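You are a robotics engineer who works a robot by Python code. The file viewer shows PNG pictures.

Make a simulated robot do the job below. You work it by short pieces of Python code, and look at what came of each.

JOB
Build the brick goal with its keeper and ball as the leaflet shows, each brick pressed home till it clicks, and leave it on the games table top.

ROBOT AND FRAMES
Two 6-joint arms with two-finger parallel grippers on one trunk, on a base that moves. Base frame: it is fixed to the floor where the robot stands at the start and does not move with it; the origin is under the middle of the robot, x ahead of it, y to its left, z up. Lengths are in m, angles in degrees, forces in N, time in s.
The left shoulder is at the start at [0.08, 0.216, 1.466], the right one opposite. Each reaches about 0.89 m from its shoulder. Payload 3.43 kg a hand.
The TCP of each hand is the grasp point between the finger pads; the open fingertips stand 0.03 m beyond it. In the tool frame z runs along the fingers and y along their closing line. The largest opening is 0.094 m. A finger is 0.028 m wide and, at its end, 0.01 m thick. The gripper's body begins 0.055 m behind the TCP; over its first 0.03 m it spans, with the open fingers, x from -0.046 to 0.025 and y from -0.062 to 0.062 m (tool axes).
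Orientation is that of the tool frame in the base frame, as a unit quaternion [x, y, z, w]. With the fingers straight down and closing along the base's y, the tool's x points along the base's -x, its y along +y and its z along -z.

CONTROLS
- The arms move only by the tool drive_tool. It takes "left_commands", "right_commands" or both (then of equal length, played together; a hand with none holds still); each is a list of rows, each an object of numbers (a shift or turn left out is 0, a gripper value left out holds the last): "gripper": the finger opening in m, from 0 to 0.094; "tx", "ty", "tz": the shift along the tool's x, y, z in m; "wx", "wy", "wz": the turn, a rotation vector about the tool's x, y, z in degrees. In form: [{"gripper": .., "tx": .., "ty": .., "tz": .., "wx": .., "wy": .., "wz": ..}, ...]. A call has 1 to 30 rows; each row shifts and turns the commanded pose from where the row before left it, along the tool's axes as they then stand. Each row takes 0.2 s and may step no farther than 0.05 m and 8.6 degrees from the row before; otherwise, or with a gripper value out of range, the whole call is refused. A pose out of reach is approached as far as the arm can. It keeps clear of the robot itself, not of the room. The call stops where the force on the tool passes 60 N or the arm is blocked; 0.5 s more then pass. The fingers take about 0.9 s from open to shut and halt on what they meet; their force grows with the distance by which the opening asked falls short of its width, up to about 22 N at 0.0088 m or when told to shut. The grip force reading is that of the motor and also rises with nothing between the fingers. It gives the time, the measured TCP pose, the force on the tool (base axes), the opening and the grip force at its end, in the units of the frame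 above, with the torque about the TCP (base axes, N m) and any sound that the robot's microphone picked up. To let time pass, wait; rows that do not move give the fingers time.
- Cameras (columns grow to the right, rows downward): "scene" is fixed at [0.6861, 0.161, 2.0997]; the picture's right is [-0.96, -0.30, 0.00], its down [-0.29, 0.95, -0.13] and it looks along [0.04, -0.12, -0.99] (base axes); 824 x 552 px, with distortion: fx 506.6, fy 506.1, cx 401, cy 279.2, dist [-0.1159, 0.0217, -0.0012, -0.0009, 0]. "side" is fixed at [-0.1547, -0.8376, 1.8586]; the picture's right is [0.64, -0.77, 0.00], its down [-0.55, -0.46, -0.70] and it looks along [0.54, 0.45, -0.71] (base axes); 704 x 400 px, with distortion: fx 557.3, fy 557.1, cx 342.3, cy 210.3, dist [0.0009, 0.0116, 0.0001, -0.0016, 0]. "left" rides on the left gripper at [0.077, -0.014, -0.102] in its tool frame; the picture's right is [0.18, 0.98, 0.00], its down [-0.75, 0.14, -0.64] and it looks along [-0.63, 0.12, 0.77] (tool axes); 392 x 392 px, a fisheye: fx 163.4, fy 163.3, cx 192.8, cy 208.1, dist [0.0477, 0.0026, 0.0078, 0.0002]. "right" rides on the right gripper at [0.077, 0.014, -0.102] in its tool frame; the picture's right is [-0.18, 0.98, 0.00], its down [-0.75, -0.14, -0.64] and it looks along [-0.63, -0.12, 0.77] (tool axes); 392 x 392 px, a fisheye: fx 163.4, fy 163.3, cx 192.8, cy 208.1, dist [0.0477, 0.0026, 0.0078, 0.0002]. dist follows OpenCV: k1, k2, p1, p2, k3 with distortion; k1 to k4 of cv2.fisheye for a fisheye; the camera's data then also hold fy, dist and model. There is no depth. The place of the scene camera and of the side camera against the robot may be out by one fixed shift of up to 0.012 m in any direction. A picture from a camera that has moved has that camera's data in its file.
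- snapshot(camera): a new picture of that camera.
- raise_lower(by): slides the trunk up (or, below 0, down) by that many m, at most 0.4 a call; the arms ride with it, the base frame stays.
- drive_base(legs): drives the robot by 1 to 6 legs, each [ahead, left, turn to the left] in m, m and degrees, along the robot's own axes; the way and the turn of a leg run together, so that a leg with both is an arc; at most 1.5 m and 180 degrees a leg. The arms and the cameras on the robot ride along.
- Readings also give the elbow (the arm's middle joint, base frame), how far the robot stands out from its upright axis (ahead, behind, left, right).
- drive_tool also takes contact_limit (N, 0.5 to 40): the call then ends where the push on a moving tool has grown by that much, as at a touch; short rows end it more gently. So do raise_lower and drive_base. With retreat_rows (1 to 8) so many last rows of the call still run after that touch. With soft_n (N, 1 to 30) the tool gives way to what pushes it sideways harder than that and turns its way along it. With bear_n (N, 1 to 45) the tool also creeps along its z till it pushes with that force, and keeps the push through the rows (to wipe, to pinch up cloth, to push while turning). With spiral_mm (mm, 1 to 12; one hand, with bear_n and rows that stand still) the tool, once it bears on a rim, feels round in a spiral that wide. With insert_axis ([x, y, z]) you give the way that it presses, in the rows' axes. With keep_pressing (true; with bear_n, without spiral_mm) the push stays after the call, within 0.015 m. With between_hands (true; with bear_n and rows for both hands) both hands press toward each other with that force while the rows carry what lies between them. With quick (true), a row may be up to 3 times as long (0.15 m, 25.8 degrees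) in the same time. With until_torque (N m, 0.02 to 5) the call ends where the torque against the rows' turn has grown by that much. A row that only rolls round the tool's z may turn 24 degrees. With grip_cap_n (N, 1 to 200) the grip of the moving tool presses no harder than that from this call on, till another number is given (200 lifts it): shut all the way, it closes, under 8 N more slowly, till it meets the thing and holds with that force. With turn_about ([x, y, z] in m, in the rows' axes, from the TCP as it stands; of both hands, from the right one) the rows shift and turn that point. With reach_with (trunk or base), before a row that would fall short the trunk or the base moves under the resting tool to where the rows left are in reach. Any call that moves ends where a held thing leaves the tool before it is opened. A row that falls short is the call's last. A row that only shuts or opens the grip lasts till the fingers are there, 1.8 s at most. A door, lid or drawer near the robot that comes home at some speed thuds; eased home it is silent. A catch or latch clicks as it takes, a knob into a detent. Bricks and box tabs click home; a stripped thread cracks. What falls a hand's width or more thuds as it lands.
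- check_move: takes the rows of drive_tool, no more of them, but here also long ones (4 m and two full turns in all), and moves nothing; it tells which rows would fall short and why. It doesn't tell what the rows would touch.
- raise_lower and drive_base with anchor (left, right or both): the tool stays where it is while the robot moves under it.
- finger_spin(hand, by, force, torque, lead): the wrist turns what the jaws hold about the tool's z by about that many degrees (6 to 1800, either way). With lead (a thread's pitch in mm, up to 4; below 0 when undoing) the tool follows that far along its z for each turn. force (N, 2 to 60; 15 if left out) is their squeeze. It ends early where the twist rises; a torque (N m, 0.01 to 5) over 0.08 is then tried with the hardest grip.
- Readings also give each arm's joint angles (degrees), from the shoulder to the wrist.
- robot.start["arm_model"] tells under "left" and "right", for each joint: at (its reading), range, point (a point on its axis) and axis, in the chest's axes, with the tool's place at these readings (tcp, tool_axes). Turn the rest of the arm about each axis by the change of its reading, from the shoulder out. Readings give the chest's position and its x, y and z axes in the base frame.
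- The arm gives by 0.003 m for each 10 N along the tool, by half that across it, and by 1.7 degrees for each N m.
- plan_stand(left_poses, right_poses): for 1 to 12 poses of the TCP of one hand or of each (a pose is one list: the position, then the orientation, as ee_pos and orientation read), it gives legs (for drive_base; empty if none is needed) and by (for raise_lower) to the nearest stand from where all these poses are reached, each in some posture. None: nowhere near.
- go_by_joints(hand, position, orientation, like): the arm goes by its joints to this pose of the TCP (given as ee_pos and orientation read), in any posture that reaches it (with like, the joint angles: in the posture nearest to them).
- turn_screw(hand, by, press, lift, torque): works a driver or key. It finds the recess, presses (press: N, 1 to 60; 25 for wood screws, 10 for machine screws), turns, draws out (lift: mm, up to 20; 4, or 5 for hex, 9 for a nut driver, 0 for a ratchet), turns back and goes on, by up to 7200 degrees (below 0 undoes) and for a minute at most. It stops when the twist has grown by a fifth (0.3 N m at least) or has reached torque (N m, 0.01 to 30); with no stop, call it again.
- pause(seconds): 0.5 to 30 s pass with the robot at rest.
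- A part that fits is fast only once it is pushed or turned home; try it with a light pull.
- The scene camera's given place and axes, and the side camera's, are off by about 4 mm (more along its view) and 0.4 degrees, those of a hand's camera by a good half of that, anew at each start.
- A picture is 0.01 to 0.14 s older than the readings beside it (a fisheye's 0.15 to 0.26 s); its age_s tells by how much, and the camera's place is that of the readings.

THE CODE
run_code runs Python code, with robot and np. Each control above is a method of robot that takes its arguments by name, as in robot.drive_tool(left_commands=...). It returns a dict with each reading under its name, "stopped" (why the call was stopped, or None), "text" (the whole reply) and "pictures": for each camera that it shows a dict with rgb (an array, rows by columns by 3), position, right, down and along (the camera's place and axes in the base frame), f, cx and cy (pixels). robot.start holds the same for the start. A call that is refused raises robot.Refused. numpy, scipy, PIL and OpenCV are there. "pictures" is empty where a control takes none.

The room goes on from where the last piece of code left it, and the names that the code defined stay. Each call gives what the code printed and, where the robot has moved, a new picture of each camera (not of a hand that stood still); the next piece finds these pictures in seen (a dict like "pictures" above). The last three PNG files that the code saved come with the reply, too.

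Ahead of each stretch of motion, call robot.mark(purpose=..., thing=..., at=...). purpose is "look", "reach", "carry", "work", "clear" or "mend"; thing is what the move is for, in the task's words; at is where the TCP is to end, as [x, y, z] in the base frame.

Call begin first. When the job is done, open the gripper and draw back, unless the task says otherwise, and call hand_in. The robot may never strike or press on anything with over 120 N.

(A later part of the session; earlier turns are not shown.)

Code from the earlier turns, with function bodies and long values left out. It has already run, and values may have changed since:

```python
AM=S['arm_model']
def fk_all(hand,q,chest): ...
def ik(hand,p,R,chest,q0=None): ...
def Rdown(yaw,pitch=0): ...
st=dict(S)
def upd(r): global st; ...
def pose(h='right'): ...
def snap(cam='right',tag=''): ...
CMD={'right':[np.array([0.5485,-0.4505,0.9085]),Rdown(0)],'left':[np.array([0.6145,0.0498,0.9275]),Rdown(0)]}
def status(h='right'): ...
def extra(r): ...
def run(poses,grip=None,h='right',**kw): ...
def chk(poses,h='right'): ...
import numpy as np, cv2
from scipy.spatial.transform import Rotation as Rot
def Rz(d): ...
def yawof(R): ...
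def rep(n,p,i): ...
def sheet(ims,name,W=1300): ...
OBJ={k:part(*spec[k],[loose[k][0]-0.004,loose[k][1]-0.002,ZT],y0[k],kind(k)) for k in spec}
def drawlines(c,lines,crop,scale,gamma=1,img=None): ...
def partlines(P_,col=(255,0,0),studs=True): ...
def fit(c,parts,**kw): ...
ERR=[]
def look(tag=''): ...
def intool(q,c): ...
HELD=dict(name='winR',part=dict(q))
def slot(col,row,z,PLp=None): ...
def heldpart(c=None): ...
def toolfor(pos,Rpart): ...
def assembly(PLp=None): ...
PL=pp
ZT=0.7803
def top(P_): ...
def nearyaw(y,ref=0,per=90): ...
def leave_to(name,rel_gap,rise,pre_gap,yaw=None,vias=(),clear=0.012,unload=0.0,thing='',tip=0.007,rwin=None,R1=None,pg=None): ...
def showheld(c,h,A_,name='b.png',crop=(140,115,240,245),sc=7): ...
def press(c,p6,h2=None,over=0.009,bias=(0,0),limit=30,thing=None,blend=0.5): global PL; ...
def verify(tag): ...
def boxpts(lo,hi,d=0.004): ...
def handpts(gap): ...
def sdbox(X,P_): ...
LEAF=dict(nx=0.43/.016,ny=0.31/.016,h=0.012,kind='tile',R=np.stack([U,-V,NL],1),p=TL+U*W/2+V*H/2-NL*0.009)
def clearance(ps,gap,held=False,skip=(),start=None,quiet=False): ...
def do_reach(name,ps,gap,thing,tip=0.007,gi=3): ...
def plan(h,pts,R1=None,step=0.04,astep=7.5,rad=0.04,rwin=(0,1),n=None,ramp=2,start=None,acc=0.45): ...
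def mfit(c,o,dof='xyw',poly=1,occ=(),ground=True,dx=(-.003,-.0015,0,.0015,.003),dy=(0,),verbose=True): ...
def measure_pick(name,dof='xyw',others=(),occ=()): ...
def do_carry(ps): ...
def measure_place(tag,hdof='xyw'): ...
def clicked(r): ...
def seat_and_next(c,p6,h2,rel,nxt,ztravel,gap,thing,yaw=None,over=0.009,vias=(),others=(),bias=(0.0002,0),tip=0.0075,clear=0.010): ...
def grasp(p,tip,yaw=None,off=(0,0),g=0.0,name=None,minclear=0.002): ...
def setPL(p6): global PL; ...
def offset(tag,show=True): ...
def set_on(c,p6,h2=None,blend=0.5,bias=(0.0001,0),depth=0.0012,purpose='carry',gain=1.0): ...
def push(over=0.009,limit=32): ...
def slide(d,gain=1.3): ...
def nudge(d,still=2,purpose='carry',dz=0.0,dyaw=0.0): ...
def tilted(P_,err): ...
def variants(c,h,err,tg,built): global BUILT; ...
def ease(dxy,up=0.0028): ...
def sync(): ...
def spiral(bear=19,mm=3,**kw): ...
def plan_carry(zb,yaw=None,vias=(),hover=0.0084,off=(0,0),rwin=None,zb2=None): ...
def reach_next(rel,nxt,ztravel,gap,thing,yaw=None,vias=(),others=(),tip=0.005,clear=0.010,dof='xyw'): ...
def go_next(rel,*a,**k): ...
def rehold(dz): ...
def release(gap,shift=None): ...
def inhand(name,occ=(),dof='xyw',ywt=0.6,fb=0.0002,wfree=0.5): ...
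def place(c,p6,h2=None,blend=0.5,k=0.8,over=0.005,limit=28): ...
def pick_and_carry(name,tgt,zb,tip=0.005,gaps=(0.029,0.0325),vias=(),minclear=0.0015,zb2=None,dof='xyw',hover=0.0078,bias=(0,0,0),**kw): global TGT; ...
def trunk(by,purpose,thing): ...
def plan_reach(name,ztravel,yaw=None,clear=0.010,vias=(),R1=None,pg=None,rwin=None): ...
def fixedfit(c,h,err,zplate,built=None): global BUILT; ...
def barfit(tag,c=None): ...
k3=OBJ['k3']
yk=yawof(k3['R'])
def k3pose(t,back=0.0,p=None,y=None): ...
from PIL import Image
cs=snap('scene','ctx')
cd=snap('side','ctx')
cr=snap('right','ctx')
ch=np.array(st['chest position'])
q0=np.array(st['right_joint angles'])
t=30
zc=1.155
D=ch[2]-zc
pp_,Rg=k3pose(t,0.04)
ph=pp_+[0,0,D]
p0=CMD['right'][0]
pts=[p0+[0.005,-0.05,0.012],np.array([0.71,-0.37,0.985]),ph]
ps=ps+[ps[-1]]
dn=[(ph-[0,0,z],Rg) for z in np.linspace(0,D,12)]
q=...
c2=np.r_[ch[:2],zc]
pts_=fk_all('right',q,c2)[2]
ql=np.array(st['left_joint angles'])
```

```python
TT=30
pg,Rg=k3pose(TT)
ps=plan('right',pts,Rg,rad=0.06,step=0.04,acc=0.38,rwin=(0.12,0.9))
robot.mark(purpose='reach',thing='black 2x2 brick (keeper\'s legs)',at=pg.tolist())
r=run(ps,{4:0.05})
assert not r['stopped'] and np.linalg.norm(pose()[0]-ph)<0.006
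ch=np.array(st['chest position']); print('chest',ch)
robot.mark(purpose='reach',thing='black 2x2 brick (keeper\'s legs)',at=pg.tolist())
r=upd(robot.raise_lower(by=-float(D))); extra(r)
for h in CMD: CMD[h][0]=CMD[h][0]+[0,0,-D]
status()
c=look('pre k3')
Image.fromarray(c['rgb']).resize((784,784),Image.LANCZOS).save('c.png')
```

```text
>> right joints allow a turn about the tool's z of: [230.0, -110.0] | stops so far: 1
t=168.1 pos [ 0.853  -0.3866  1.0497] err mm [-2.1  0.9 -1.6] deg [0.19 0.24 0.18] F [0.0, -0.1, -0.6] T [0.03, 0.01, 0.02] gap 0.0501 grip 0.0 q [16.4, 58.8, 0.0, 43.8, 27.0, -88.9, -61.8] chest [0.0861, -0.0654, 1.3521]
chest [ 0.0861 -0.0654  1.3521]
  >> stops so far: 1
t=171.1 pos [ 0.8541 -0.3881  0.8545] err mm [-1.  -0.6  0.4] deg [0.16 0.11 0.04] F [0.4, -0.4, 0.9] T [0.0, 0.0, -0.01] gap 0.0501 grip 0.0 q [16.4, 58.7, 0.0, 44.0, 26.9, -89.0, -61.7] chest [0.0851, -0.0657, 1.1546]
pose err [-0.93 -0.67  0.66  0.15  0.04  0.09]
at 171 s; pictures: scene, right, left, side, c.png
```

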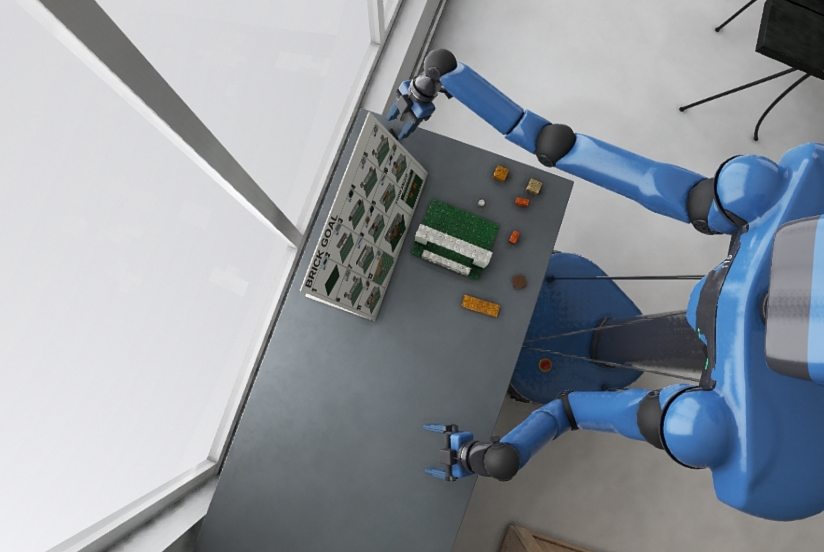

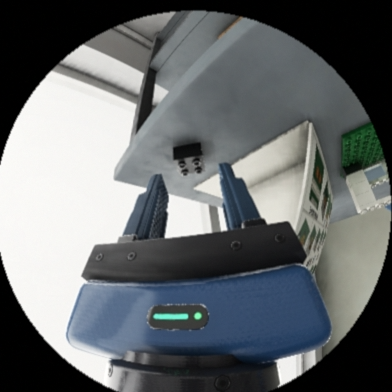

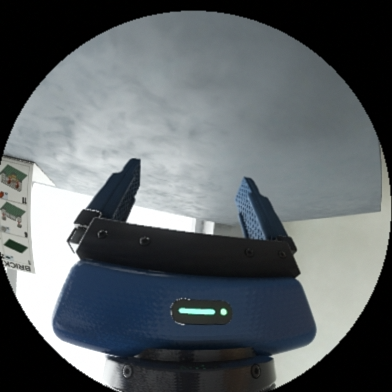

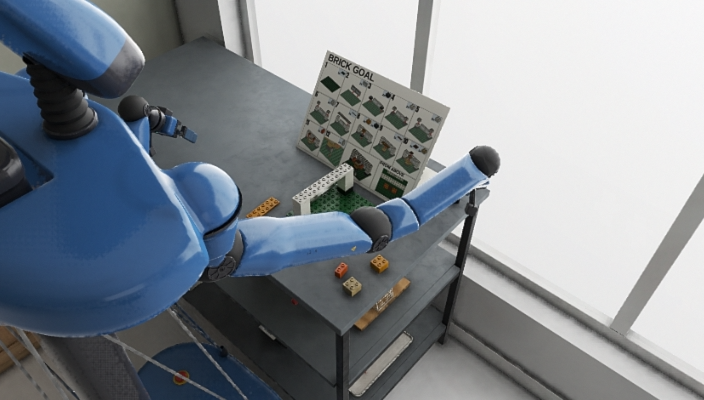

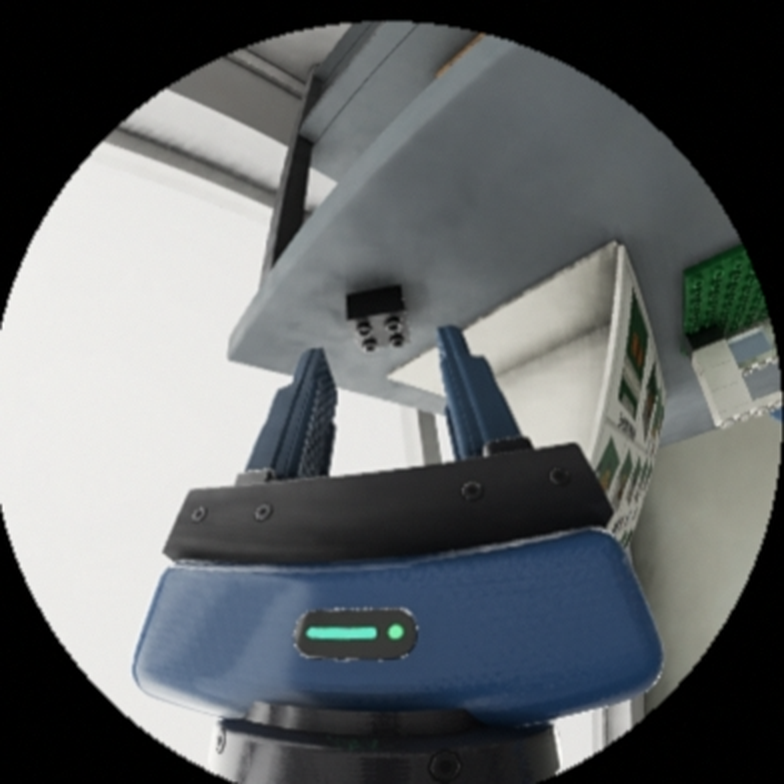

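```python
ck=c
o=dict(OBJ['k3'])
p,i=mfit(ck,o,'xyw',poly=1,dx=(-.006,-.003,0,.003,.006),dy=(-.002,0,.002))
(p,),i=fit(ck,[p],dof='xyw',it=6,blur0=0,poly=2); rep('k3',p,i); v=i['vis']
(p2,),i2=fit(ck,[p],dof='xyzw',it=8,blur0=0,poly=2); rep('  free z',p2,i2)
sheet([v,i2['vis']],'a.png',900)
```

```text
[(6.16, [876.4, -367.1], np.float64(46.7)), (6.18, [876.3, -367.1], np.float64(46.7)), (6.32, [876.3, -367.0], np.float64(46.7)), (6.13, [876.3, -367.1], np.float64(46.7)), (6.15, [876.3, -367.1], np.float64(46.7)), (6.19, [876.3, -367.1], np.float64(46.6)), (6.14, [876.3, -367.1], np.float64(46.7)), (6.15, [876.3, -367.1], np.float64(46.7)), (6.17, [876.3, -367.1], np.float64(46.6)), (6.14, [876.3, -367.1], np.float64(46.8)), (6.14, [876.3, -367.1], np.float64(46.7)), (6.18, [876.3, -367.1], np.float64(46.6)), (6.13, [876.3, -367.1], np.float64(46.7)), (6.14, [876.3, -367.1], np.float64(46.6)), (6.19, [876.3, -367.1], np.float64(46.6))]
k3 p [ 876.18 -367.32  780.3 ] yaw 46.75 tilt [0. 0.] res 4.1 sd [0.12 0.1  0.37] last 0.01
  free z p [ 881.62 -362.86  775.04] yaw 47.82 tilt [0. 0.] res 3.32 sd [0.53 0.44 0.51 0.32] last 0.06
at 171 s; pictures: a.png
```

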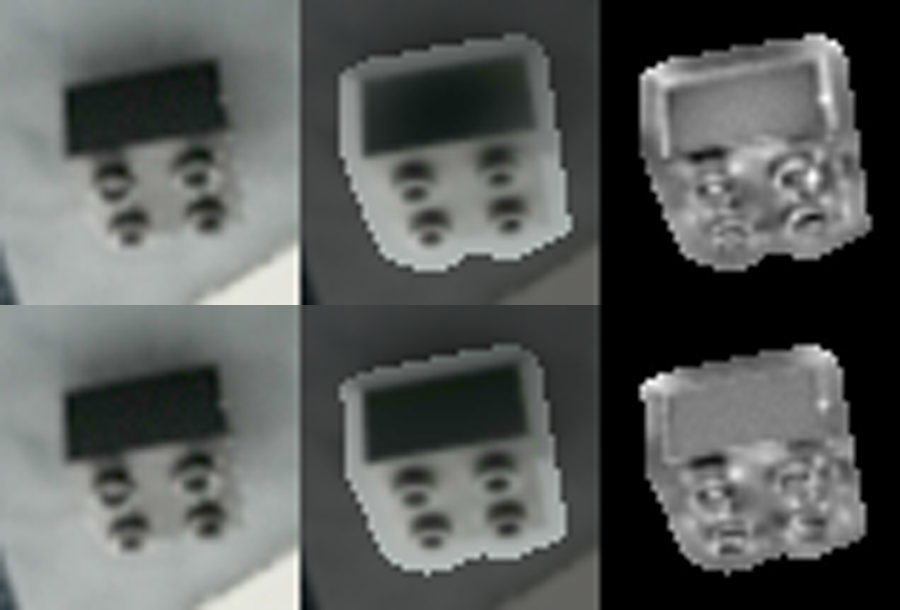

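```python
OBJ['k3']=p; k3=p; yk=47.1
pg,Rg=k3pose(TT,p=p['p']+Rz(yk)@[0.001,0,0],y=yk)
p0=CMD['right'][0]; via=pg-Rg[:,2]*0.028
ps=plan('right',[via,pg],Rg,step=0.016,rad=0.006,rwin=(0,0.4)); n=len(ps)
clearance(ps,0.05); chk(ps)
robot.mark(purpose='reach',thing='black 2x2 brick (keeper\'s legs)',at=pg.tolist())
r=run(ps+[ps[-1]],grip={n:0.0})
cg=look('grasp k3')
Image.fromarray(cg['rgb']).resize((784,784),Image.LANCZOS).save('c.png')
q,i=mfit(cg,p,'xyw',poly=1,dx=(-.003,0,.003,.006))
(q,),i=fit(cg,[q],dof='xyw',it=6,blur0=0,poly=2); rep('k3',q,i); v=i['vis']
(q2,),i2=fit(cg,[q],dof='xyzw',it=8,blur0=0,poly=2); rep('  free z',q2,i2)
sheet([v,i2['vis']],'a.png',900)
```

```text
clear mm: [('k3', 8.9), ('leaflet', 21.1), ('standfoot', 26.0), ('plate', 165.1), ('org', 190.6), ('ball', 213.8)]
4 rows: every row is in reach
  >> right joints allow a turn about the tool's z of: [230.0, -100.0] | stops so far: 1
t=173.3 pos [ 0.8684 -0.3756  0.8185] err mm [-1.3 -1.3 -1. ] deg [0.18 0.22 0.21] F [-0.3, -0.6, -0.9] T [0.02, 0.0, 0.02] gap 0.0304 grip 21.6 q [14.9, 61.9, 0.0, 31.1, 26.8, -79.3, -63.9] chest [0.0856, -0.0657, 1.1546]
pose err [-0.76 -1.77 -0.7   0.2   0.18  0.21]
[(7.17, [879.7, -363.9], np.float64(46.5)), (9.02, [874.8, -367.7], np.float64(46.4)), (9.11, [874.5, -367.9], np.float64(46.7)), (9.17, [874.4, -368.1], np.float64(46.8))]
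k3 p [ 879.67 -363.95  780.3 ] yaw 46.49 tilt [0. 0.] res 3.55 sd [0.07 0.06 0.25] last 0.0
  free z p [ 880.39 -363.33  779.77] yaw 46.77 tilt [0. 0.] res 3.43 sd [0.41 0.34 0.28 0.24] last 0.07
at 173 s; pictures: scene, right, side, c.png, a.png
```

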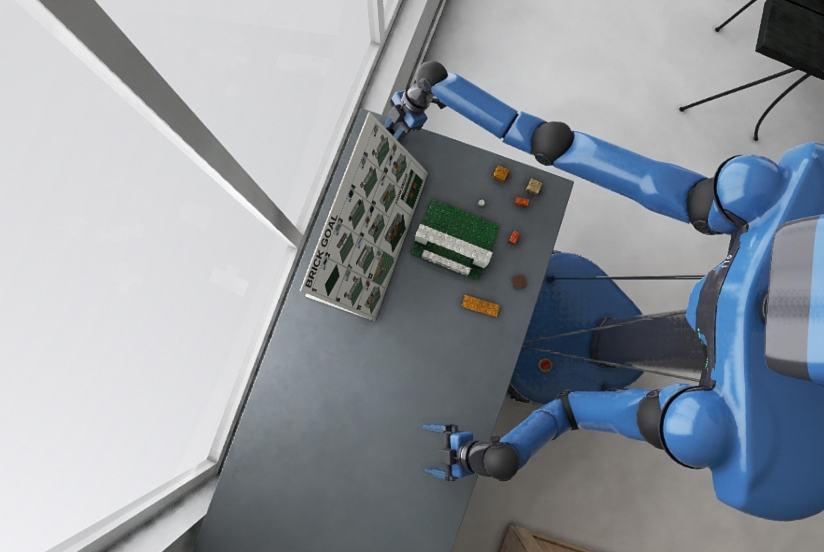

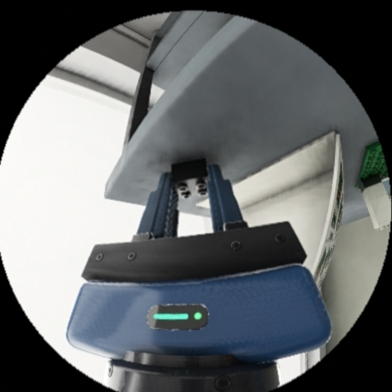

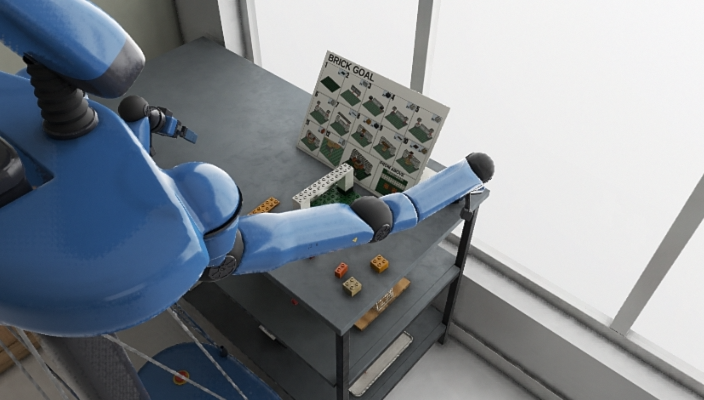

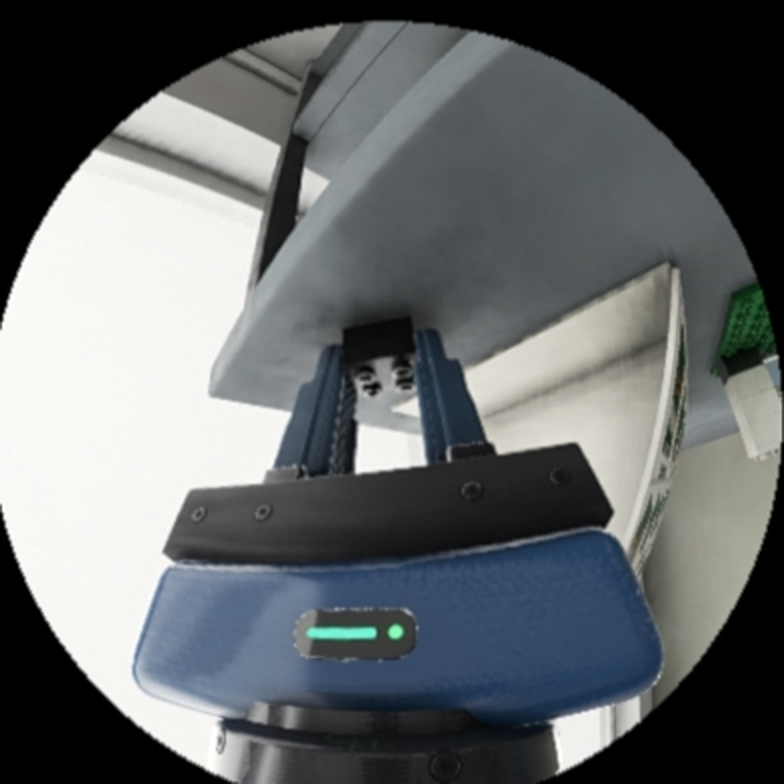

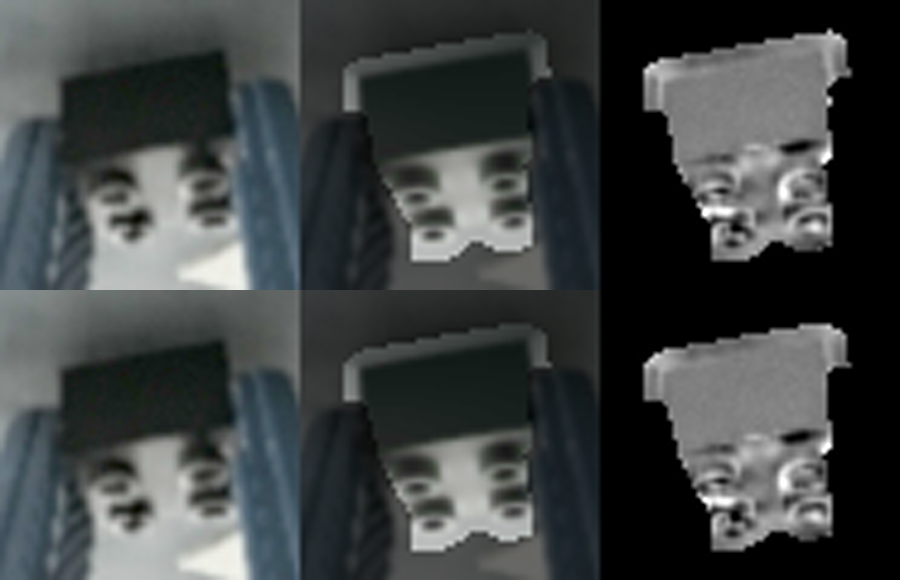

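```python
t=dict(q); t['p']=np.r_[q['p'][:2]-(Rz(47)@[0.0008,0,0])[:2],ZT+0.0005]
(qh,),i=fit(cg,[t],dof='xyw',it=6,blur0=0,poly=2); rep('k3 held',qh,i)
HELD.clear(); HELD.update(name='k3',part=dict(qh)); HELD['p'],HELD['R']=intool(qh,cg)
HELD['R']=cg['R'].T@Rz(47.1+0.6*(yawof(qh['R'])-47.1))
print('in tool',(HELD['p']*1000).round(2),'brick rel TCP (f,l,z)',(Rz(47.1).T@(qh['p']-cg['tcp'])*1000).round(2))
print(st['trunk travel left (down, up)'])
TGT=dict(col=5.5,row=5.5,z=0.0,yaw=90,thing="black 2x2 brick (keeper's legs)",bias=np.zeros(3)); PL['p'][2]=ZT
pt,Rt=toolfor(slot(5.5,5.5,0.0078),PL['R']@Rz(90)); print(pt,PL['p'],Rot.from_matrix(PL['R']).as_rotvec(degrees=True))
ch=np.array(st['chest position']); q0=np.array(st['right_joint angles'])
for zc in(1.25,1.3,1.35,1.385,1.42):
    c2=np.r_[ch[:2],zc]; qq,e=ik('right',pt,Rt,c2,[0,30,0,80,30,-90,-90]); print(zc,qq.round(0),round(e,2))
    for nm,pp,yy in[('tile up',np.array([0.436,-0.09,0.86]),33),('tile via',np.array([0.53,-0.2,0.905]),60),('tile pl',np.array([0.628,-0.162,0.895]),85),('g1',np.array([0.483,-0.193,0.88]),80),('arms',np.array([0.516,0.005,0.90]),0),('ball',np.array([0.663,-0.221,0.822]),85)]:
        qq,e=ik('right',pp,Rdown(yy),c2,[0,30,0,80,0,-100,-yy]); print('     ',nm,qq.round(0),round(e,2))
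p0,R0=CMD['right']
clearance([(p0+[0,0,z],R0) for z in np.linspace(0.005,0.24,20)],0.0304,held=True)
```

```text
k3 held p [ 878.95 -364.53  780.8 ] yaw 46.53 tilt [0. 0.] res 3.66 sd [0.07 0.07 0.27] last 0.02
in tool [ 7.7  -0.13 40.22] brick rel TCP (f,l,z) [ 13.44  -0.13 -38.68]
[-0.486, 0.354]
[ 0.6264 -0.1751  0.8332] [ 0.6292 -0.1458  0.7803] [ 0.      0.     -5.2852]
1.25 [  -0.   18.    0.   96.   32. -108.  -73.] 0.0
      tile up [ -35.   -3.    0.  129.    0. -115.    2.] 42.25
      tile via [ -13.    3.    0.  127.    0. -115.  -47.] 64.01
      tile pl [ -14.   23.    0.  101.    0. -115.  -71.] 39.41
      g1 [ -16.   -4.    0.  132.    0. -115.  -64.] 52.96
      arms [ -39.   18.    0.  108.    0. -115.   39.] 48.81
      ball [  -7.   26.    0.   86.    0. -112.  -78.] 0.0
1.3 [  -1.   16.    0.   89.   30. -101.  -78.] 0.0
      tile up [ -35.   -2.    0.  121.    0. -115.    2.] 15.17
      tile via [ -13.    4.    0.  120.    0. -115.  -47.] 37.15
      tile pl [ -14.   23.    0.   95.    0. -115.  -71.] 11.2
      g1 [ -16.   -3.    0.  124.    0. -115.  -64.] 26.13
      arms [ -39.   18.    0.  102.    0. -115.   39.] 21.15
      ball [  -7.   25.    0.   79.    0. -104.  -78.] 0.0
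1.35 [ -1.  16.   0.  81.  30. -93. -82.] 0.0
      tile up [ -35.   -2.    0.  113.    0. -111.    2.] 0.0
      tile via [ -13.    5.    0.  112.    0. -115.  -47.] 9.46
      tile pl [ -14.   21.    0.   89.    0. -110.  -71.] 0.0
      g1 [ -16.   -2.    0.  116.    0. -115.  -64.] 0.0
      arms [ -39.   18.    0.   95.    0. -113.   39.] 0.0
      ball [ -7.  24.   0.  71.   0. -95. -78.] 0.0
1.385 [ -1.  16.   0.  74.  30. -87. -85.] 0.0
      tile up [ -35.   -4.    0.  108.    0. -105.    2.] 0.0
      tile via [ -13.    4.    0.  107.    0. -112.  -47.] 0.0
      tile pl [ -14.   20.    0.   84.    0. -104.  -71.] 0.0
      g1 [ -16.   -3.    0.  111.    0. -108.  -64.] 0.0
      arms [ -39.   16.    0.   90.    0. -107.   39.] 0.0
      ball [ -7.  25.   0.  64.   0. -89. -78.] 0.0
1.42 [ -1.  17.   0.  66.  30. -81. -89.] 0.0
      tile up [-35.  -4.   0. 102.   0. -98.   2.] 0.0
      tile via [ -13.    3.    0.  102.    0. -106.  -47.] 0.0
      tile pl [-14.  20.   0.  78.   0. -98. -71.] 0.0
      g1 [ -16.   -4.    0.  106.    0. -102.  -64.] 0.0
      arms [ -39.   16.    0.   85.    0. -101.   39.] 0.0
      ball [ -7.  26.   0.  55.   0. -81. -78.] 0.0
clear mm: [('leaflet', 18.0), ('standfoot', 31.1), ('plate', 165.2), ('org', 190.7), ('ball', 213.9), ('b_w4', 214.1)]
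at 173 s; pictures: none, as the robot has not moved
```

```python
UP=0.22
p0,R0=CMD['right']; stt=(p0+[0,0,UP],R0); print(stt[0])
pts=[np.array([0.74,-0.37,0.985]),np.r_[pt[0]+0.003,pt[1]-0.06,0.885],pt+[0,-0.006,0.016],pt]
ps=plan('right',pts,Rt,rad=0.05,step=0.038,acc=0.28,rwin=(0.1,0.8),start=stt); ps=ps+[ps[-1]]*2; print(len(ps))
assert clearance(ps,0.0304,held=True,start=stt)>0.002
seat=toolfor(slot(5.5,5.5,0),PL['R']@Rz(90))[0]
robot.mark(purpose='carry',thing=TGT['thing']+' to its studs',at=seat.tolist())
r=upd(robot.raise_lower(by=UP)); extra(r)
for h in CMD: CMD[h][0]=CMD[h][0]+[0,0,UP]
status()
assert not r['stopped'] and 0.029<st['right_finger_gap']<0.032
do_carry(ps)
c,p6,h2,ok=measure_place('preplace k3'); print(ok)
```

```text
[ 0.8697 -0.3743  1.0395]
17
clear mm: [('plate', 3.4), ('leaflet', 32.6), ('b_bar', 39.3), ('b_w6', 42.8), ('b_k2', 43.0), ('b_w2', 43.1)]
  >> stops so far: 1
t=176.7 pos [ 0.8685 -0.3736  1.0374] err mm [-1.2  0.7 -2.1] deg [0.18 0.22 0.21] F [-0.1, 0.5, -0.2] T [0.02, 0.0, 0.02] gap 0.0304 grip 21.8 q [14.9, 61.9, 0.0, 31.4, 26.8, -79.5, -63.8] chest [0.0854, -0.0657, 1.3732]
  >> right joints allow a turn about the tool's z of: [250.0, -80.0] | stops so far: 1
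t=180.3 pos [ 0.6244 -0.1753  0.8332] err mm [-2.  -0.2  0. ] deg [ 0.12  0.12 -0.22] F [0.2, -0.2, -0.2] T [0.01, -0.01, -0.03] gap 0.0304 grip 21.9 q [-0.5, 15.4, 0.0, 77.1, 30.0, -89.4, -83.9] chest [0.0839, -0.066, 1.3738]
pose err [-1.35  0.09 -0.6   0.16  0.06 -0.13]
plate6 p [ 633.51 -146.18  779.05] yaw -4.84 tilt [-0.13  0.17] res 6.28 sd [0.04 0.05 0.09 0.08 0.04 0.04] last 0.02
slot moved [ 4.41 -0.37 -1.21] held-slot [-4.41  0.37  9.01] n 15575
held seen-pred [0.08 0.02 0.  ] yaw -1.65 res 2.9
False
at 180 s; pictures: scene, right, left, side, c.png, b.png
```

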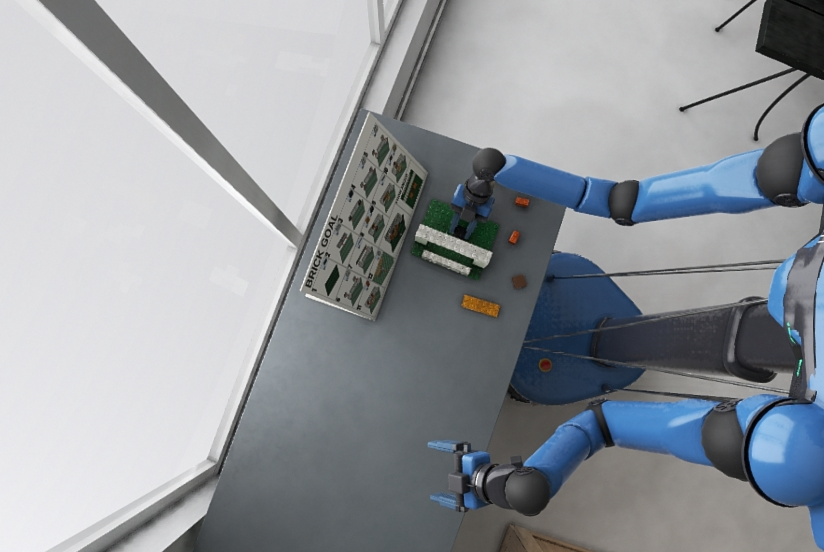

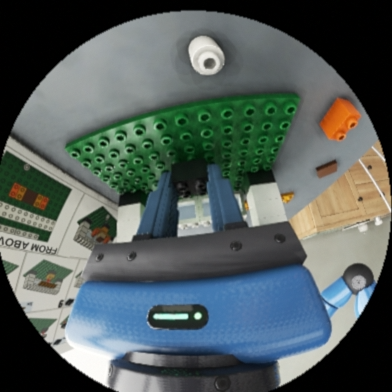

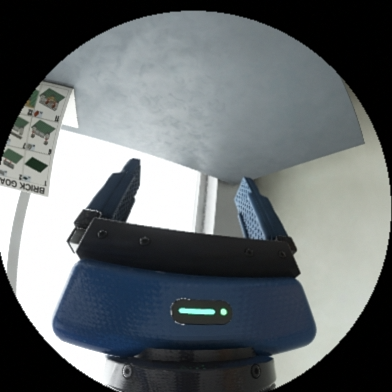

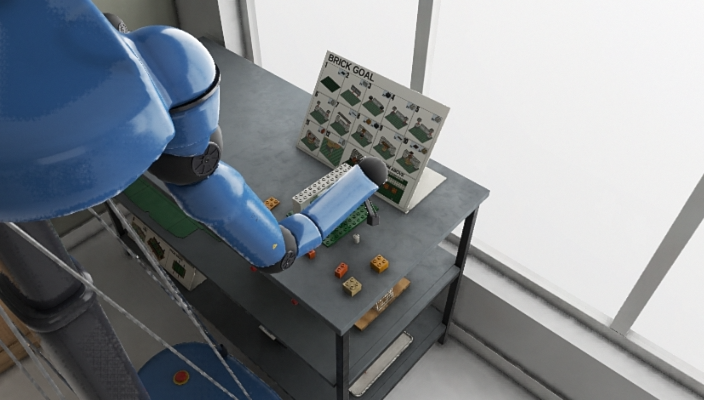

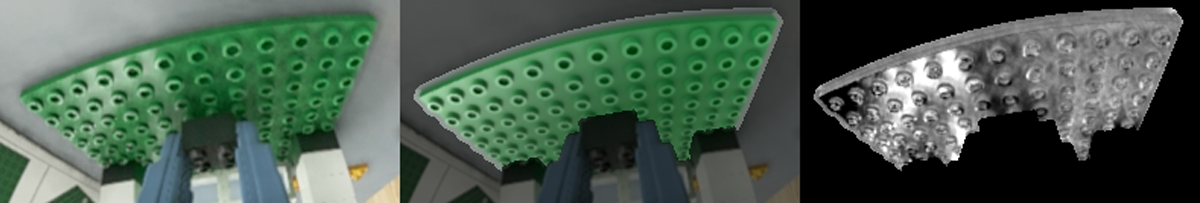

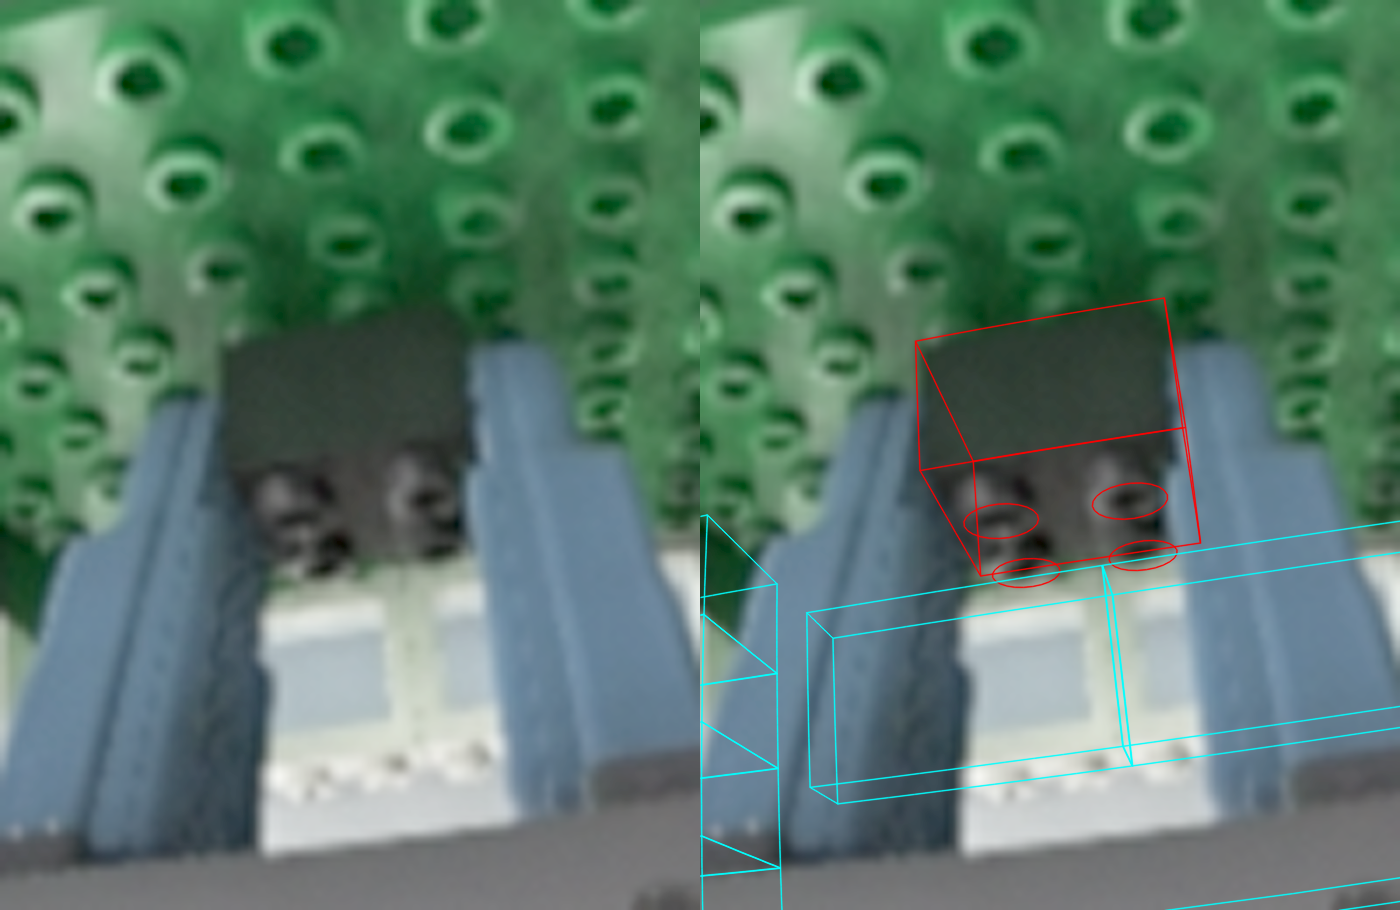

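```python
cpre=c; p6pre=p6
L=partlines(p6,(255,0,0))
Image.fromarray(drawlines(c,L,(55,85,315,205),6,.6)).save('a.png')
```

```text
at 180 s; pictures: a.png
```

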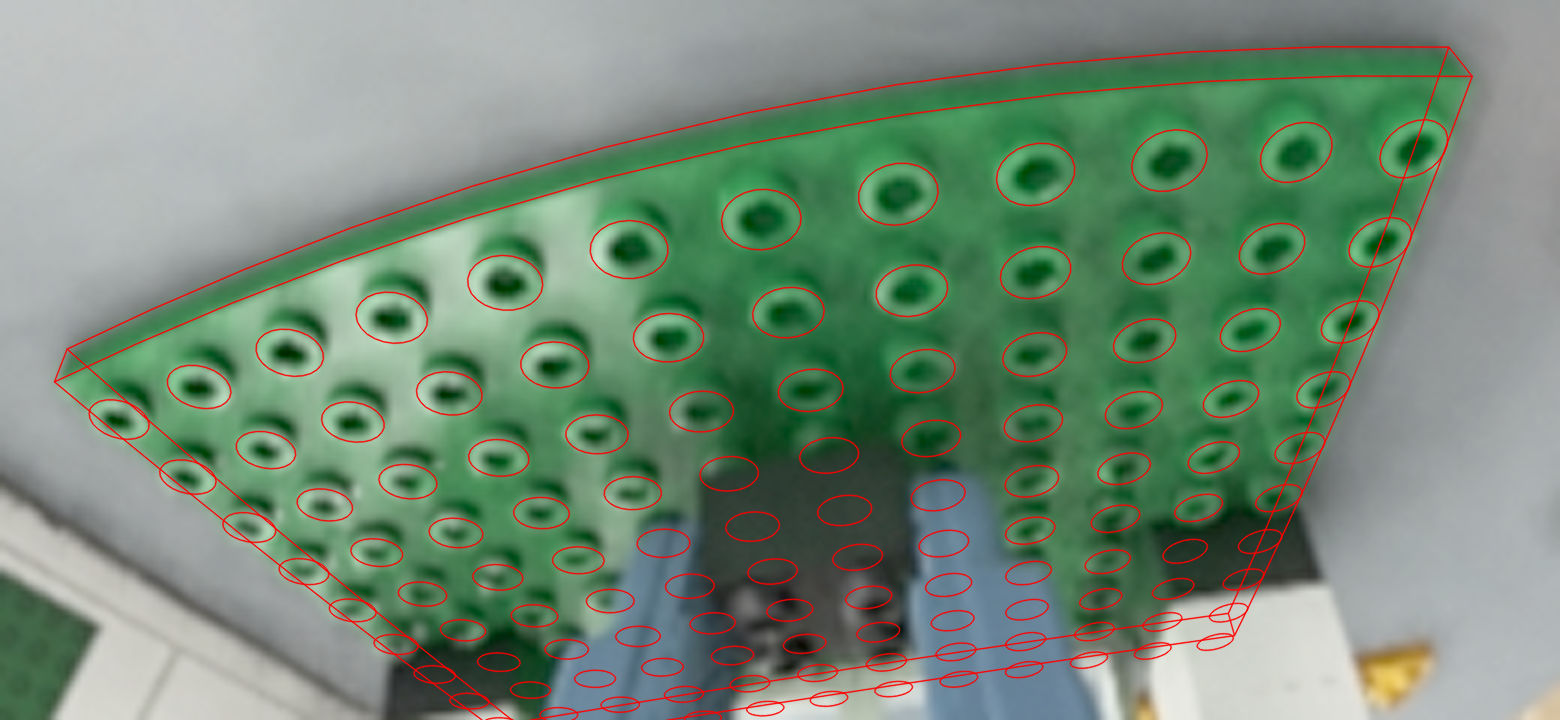

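```python
h=heldpart(cpre)
for pol in(1,2):
    for dz in(0,-0.002):
        t=dict(h); t['p']=h['p']+[0,-1.8*dz,dz]
        (h3,),i=fit(cpre,[t],dof='xyz',it=10,blur0=0,poly=pol,ground=False); print(pol,((h3['p']-h['p'])*1000).round(2),round(i['rms'],2),round(i['mean'],2))
v1=i['vis']
for pol in(1,2):
    t=dict(qh); t['R']=Rz(46.9)
    (h3,),i=fit(cg,[t],dof='xyz',it=10,blur0=0,poly=pol); print('grasp',pol,(Rz(47.1).T@(h3['p']-qh['p'])*1000).round(2),round(i['rms'],2))
sheet([v1,i['vis']],'a.png',900)
# plate height in several fits
A_=assembly(p6pre); oc=[h]+[OBJ[k] for k in OBJ if k!='k3']
for dof in('xyzw','xyzuvw'):
  for pol in(1,2,3):
    t=dict(p6pre); t['R']=Rz(yawof(p6pre['R']))
    try:
        (pq,),i=fit(cpre,[t],occ=oc+A_[1:],dof=dof,poly=pol,it=6,ss=2,blur0=0); print(dof,pol,(slot(5.5,5.5,0,pq)*1000).round(2),round(yawof(pq['R']),2),round(i['mean'],2))
    except Exception as e: print(e)
```

```text
1 [ 0.57  2.59 -1.62] 5.43 2.99
1 [ 0.58  2.62 -1.64] 5.44 2.99
2 [ 0.55  2.4  -1.43] 5.3 2.86
2 [ 0.5   2.3  -1.39] 5.34 2.89
grasp 1 [ 0.72 -0.05 -0.34] 7.19
grasp 2 [ 2.01 -0.27 -1.14] 5.75
xyzw 1 [ 632.19 -162.09  785.57] -4.74 7.75
xyzw 2 [ 632.12 -162.11  785.64] -4.74 6.31
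xyzw 3 [ 632.12 -162.11  785.64] -4.74 6.31
xyzuvw 1 [ 632.26 -162.05  785.27] -4.91 7.73
xyzuvw 2 [ 632.15 -162.13  785.48] -4.86 6.27
xyzuvw 3 [ 632.15 -162.13  785.48] -4.86 6.27
at 180 s; pictures: a.png
```

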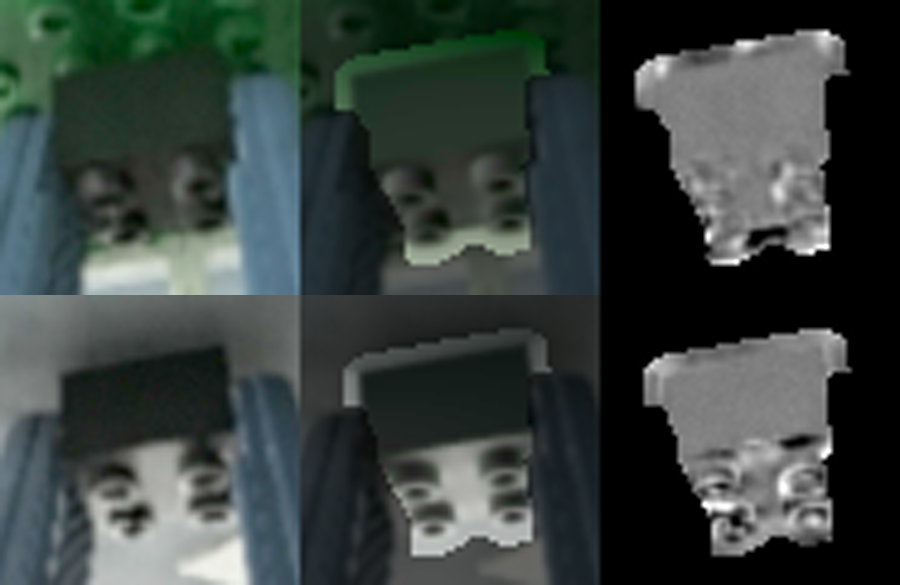

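```python
t=dict(qh); t['p']=qh['p']+Rz(47.1)@[0.0022,-0.0001,-0.00125]
HELD['p']=intool(t,cg)[0]
h=heldpart(cpre); (h3,),i=fit(cpre,[h],dof='xy',it=8,blur0=0,poly=2,ground=False); print('seen-pred',((h3['p']-h['p'])*1000).round(2))
hh=dict(h); hh['p']=h['p']+0.4*(h3['p']-h['p']); HELD['p']=intool(hh,cpre)[0]
setPL(p6pre)
pt,Rt=toolfor(slot(5.5,5.5,0),PL['R']@Rz(90)); p0=CMD['right'][0]
pt[:2]+=0.5*ERR[-1][:2]/1000*[0.5,1]
print('corr mm',((pt-p0)*1000).round(2),'deg',Rot.from_matrix(Rt@CMD['right'][1].T).as_rotvec(degrees=True).round(2))
z1=pt[2]+0.0066; TGT['seat']=pt
robot.mark(purpose='carry',thing=TGT['thing']+' onto its studs',at=pt.tolist())
run([(np.r_[(p0[:2]+2*pt[:2])/3,z1+0.0004],Rt),(np.r_[pt[:2],z1],Rt),(np.r_[pt[:2],z1],Rt),(np.r_[pt[:2],z1-0.0002],Rt)])
c,p6,d=offset('aim k3')
```

```text
seen-pred [ 0.16 -0.09  0.  ]
corr mm [ 3.84 -2.48 -7.76] deg [-0.    0.    0.45]
  >> right joints allow a turn about the tool's z of: [250.0, -80.0] | stops so far: 1
t=181.1 pos [ 0.6285 -0.1776  0.8332] err mm [-1.8 -0.   1.4] deg [ 0.12 -0.   -0.2 ] F [0.7, 0.2, -0.7] T [-0.03, 0.01, -0.01] gap 0.0304 grip 22.4 q [-0.3, 16.2, 0.0, 75.8, 30.0, -89.4, -84.8] chest [0.0839, -0.0659, 1.3738]
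pose err [-1.79  0.17  0.66  0.18 -0.02 -0.11]
held-slot [0.   0.95 6.81] yaw 0.05 res 5.9 n 15358
at 181 s; pictures: scene, right, side, b.png
```

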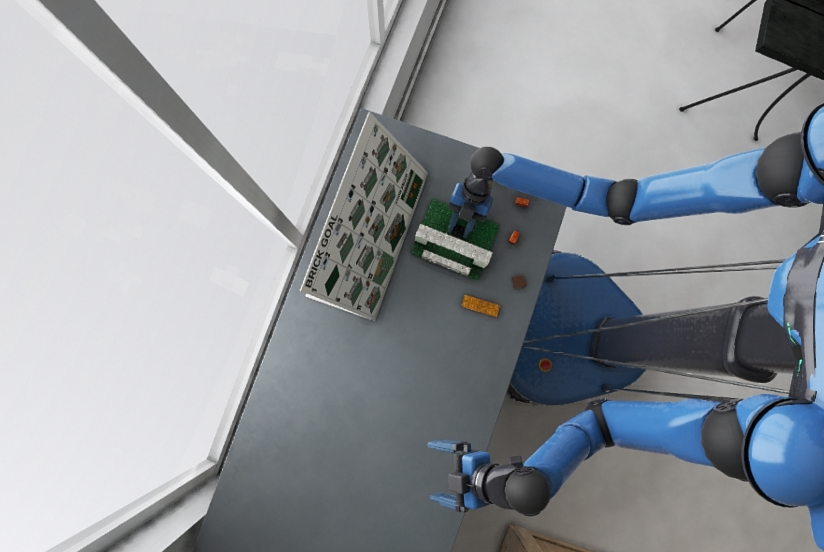

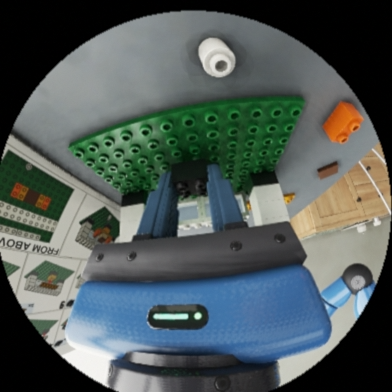

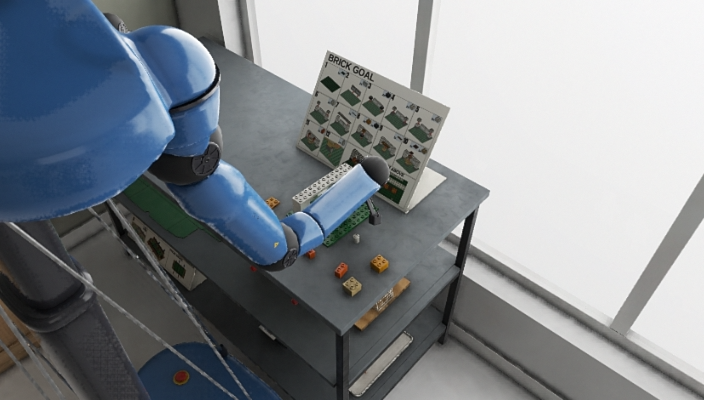

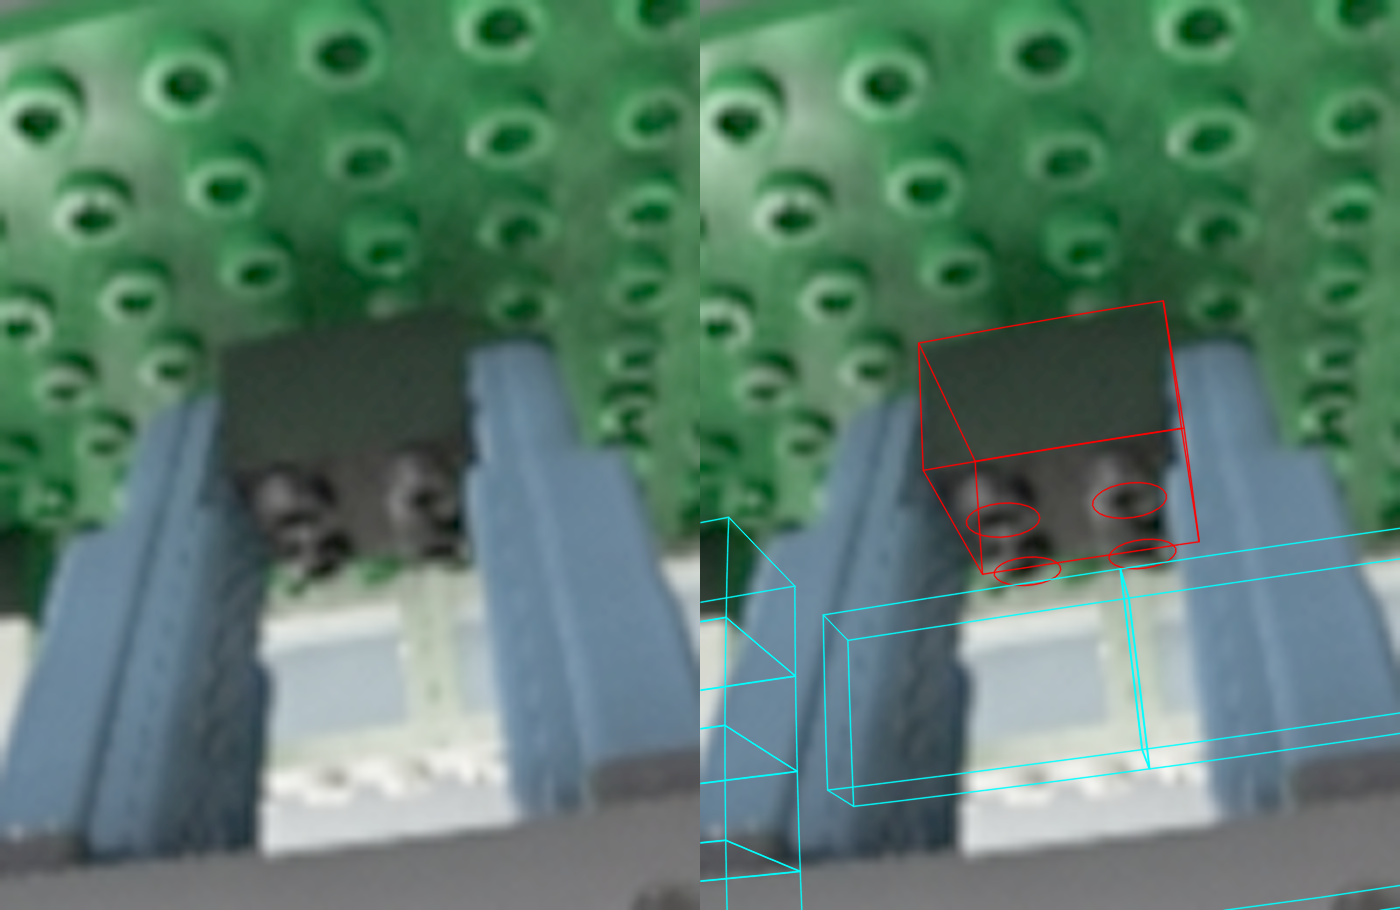

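```python
p0,R0=CMD['right']; pt=np.r_[p0[0],p0[1]-0.0007,p0[2]-0.0066]; TGT['seat']=pt
robot.mark(purpose='carry',thing=TGT['thing']+' onto its studs',at=pt.tolist())
r=run([(pt+[0,0,z],R0) for z in(0.0058,0.0046,0.003,0.0016,0.0016)],contact_limit=12)
c,p6,d=offset('touch k3')
```

```text
>> right joints allow a turn about the tool's z of: [250.0, -80.0] | stops so far: 1
t=182.3 pos [ 0.6288 -0.1782  0.8292] err mm [-1.5  0.1  2.4] deg [ 0.53  0.04 -0.1 ] F [-0.7, 0.6, 4.6] T [0.12, 0.05, -0.02] gap 0.0304 grip 22.2 q [0.0, 16.4, 0.0, 74.8, 30.3, -88.8, -85.4] chest [0.0848, -0.066, 1.3734]
pose err [-1.04 -0.18  1.81  0.49  0.06 -0.04]
held-slot [-0.05 -0.06  3.65] yaw 0.11 res 6.0 n 15021
at 182 s; pictures: scene, right, side, b.png
```

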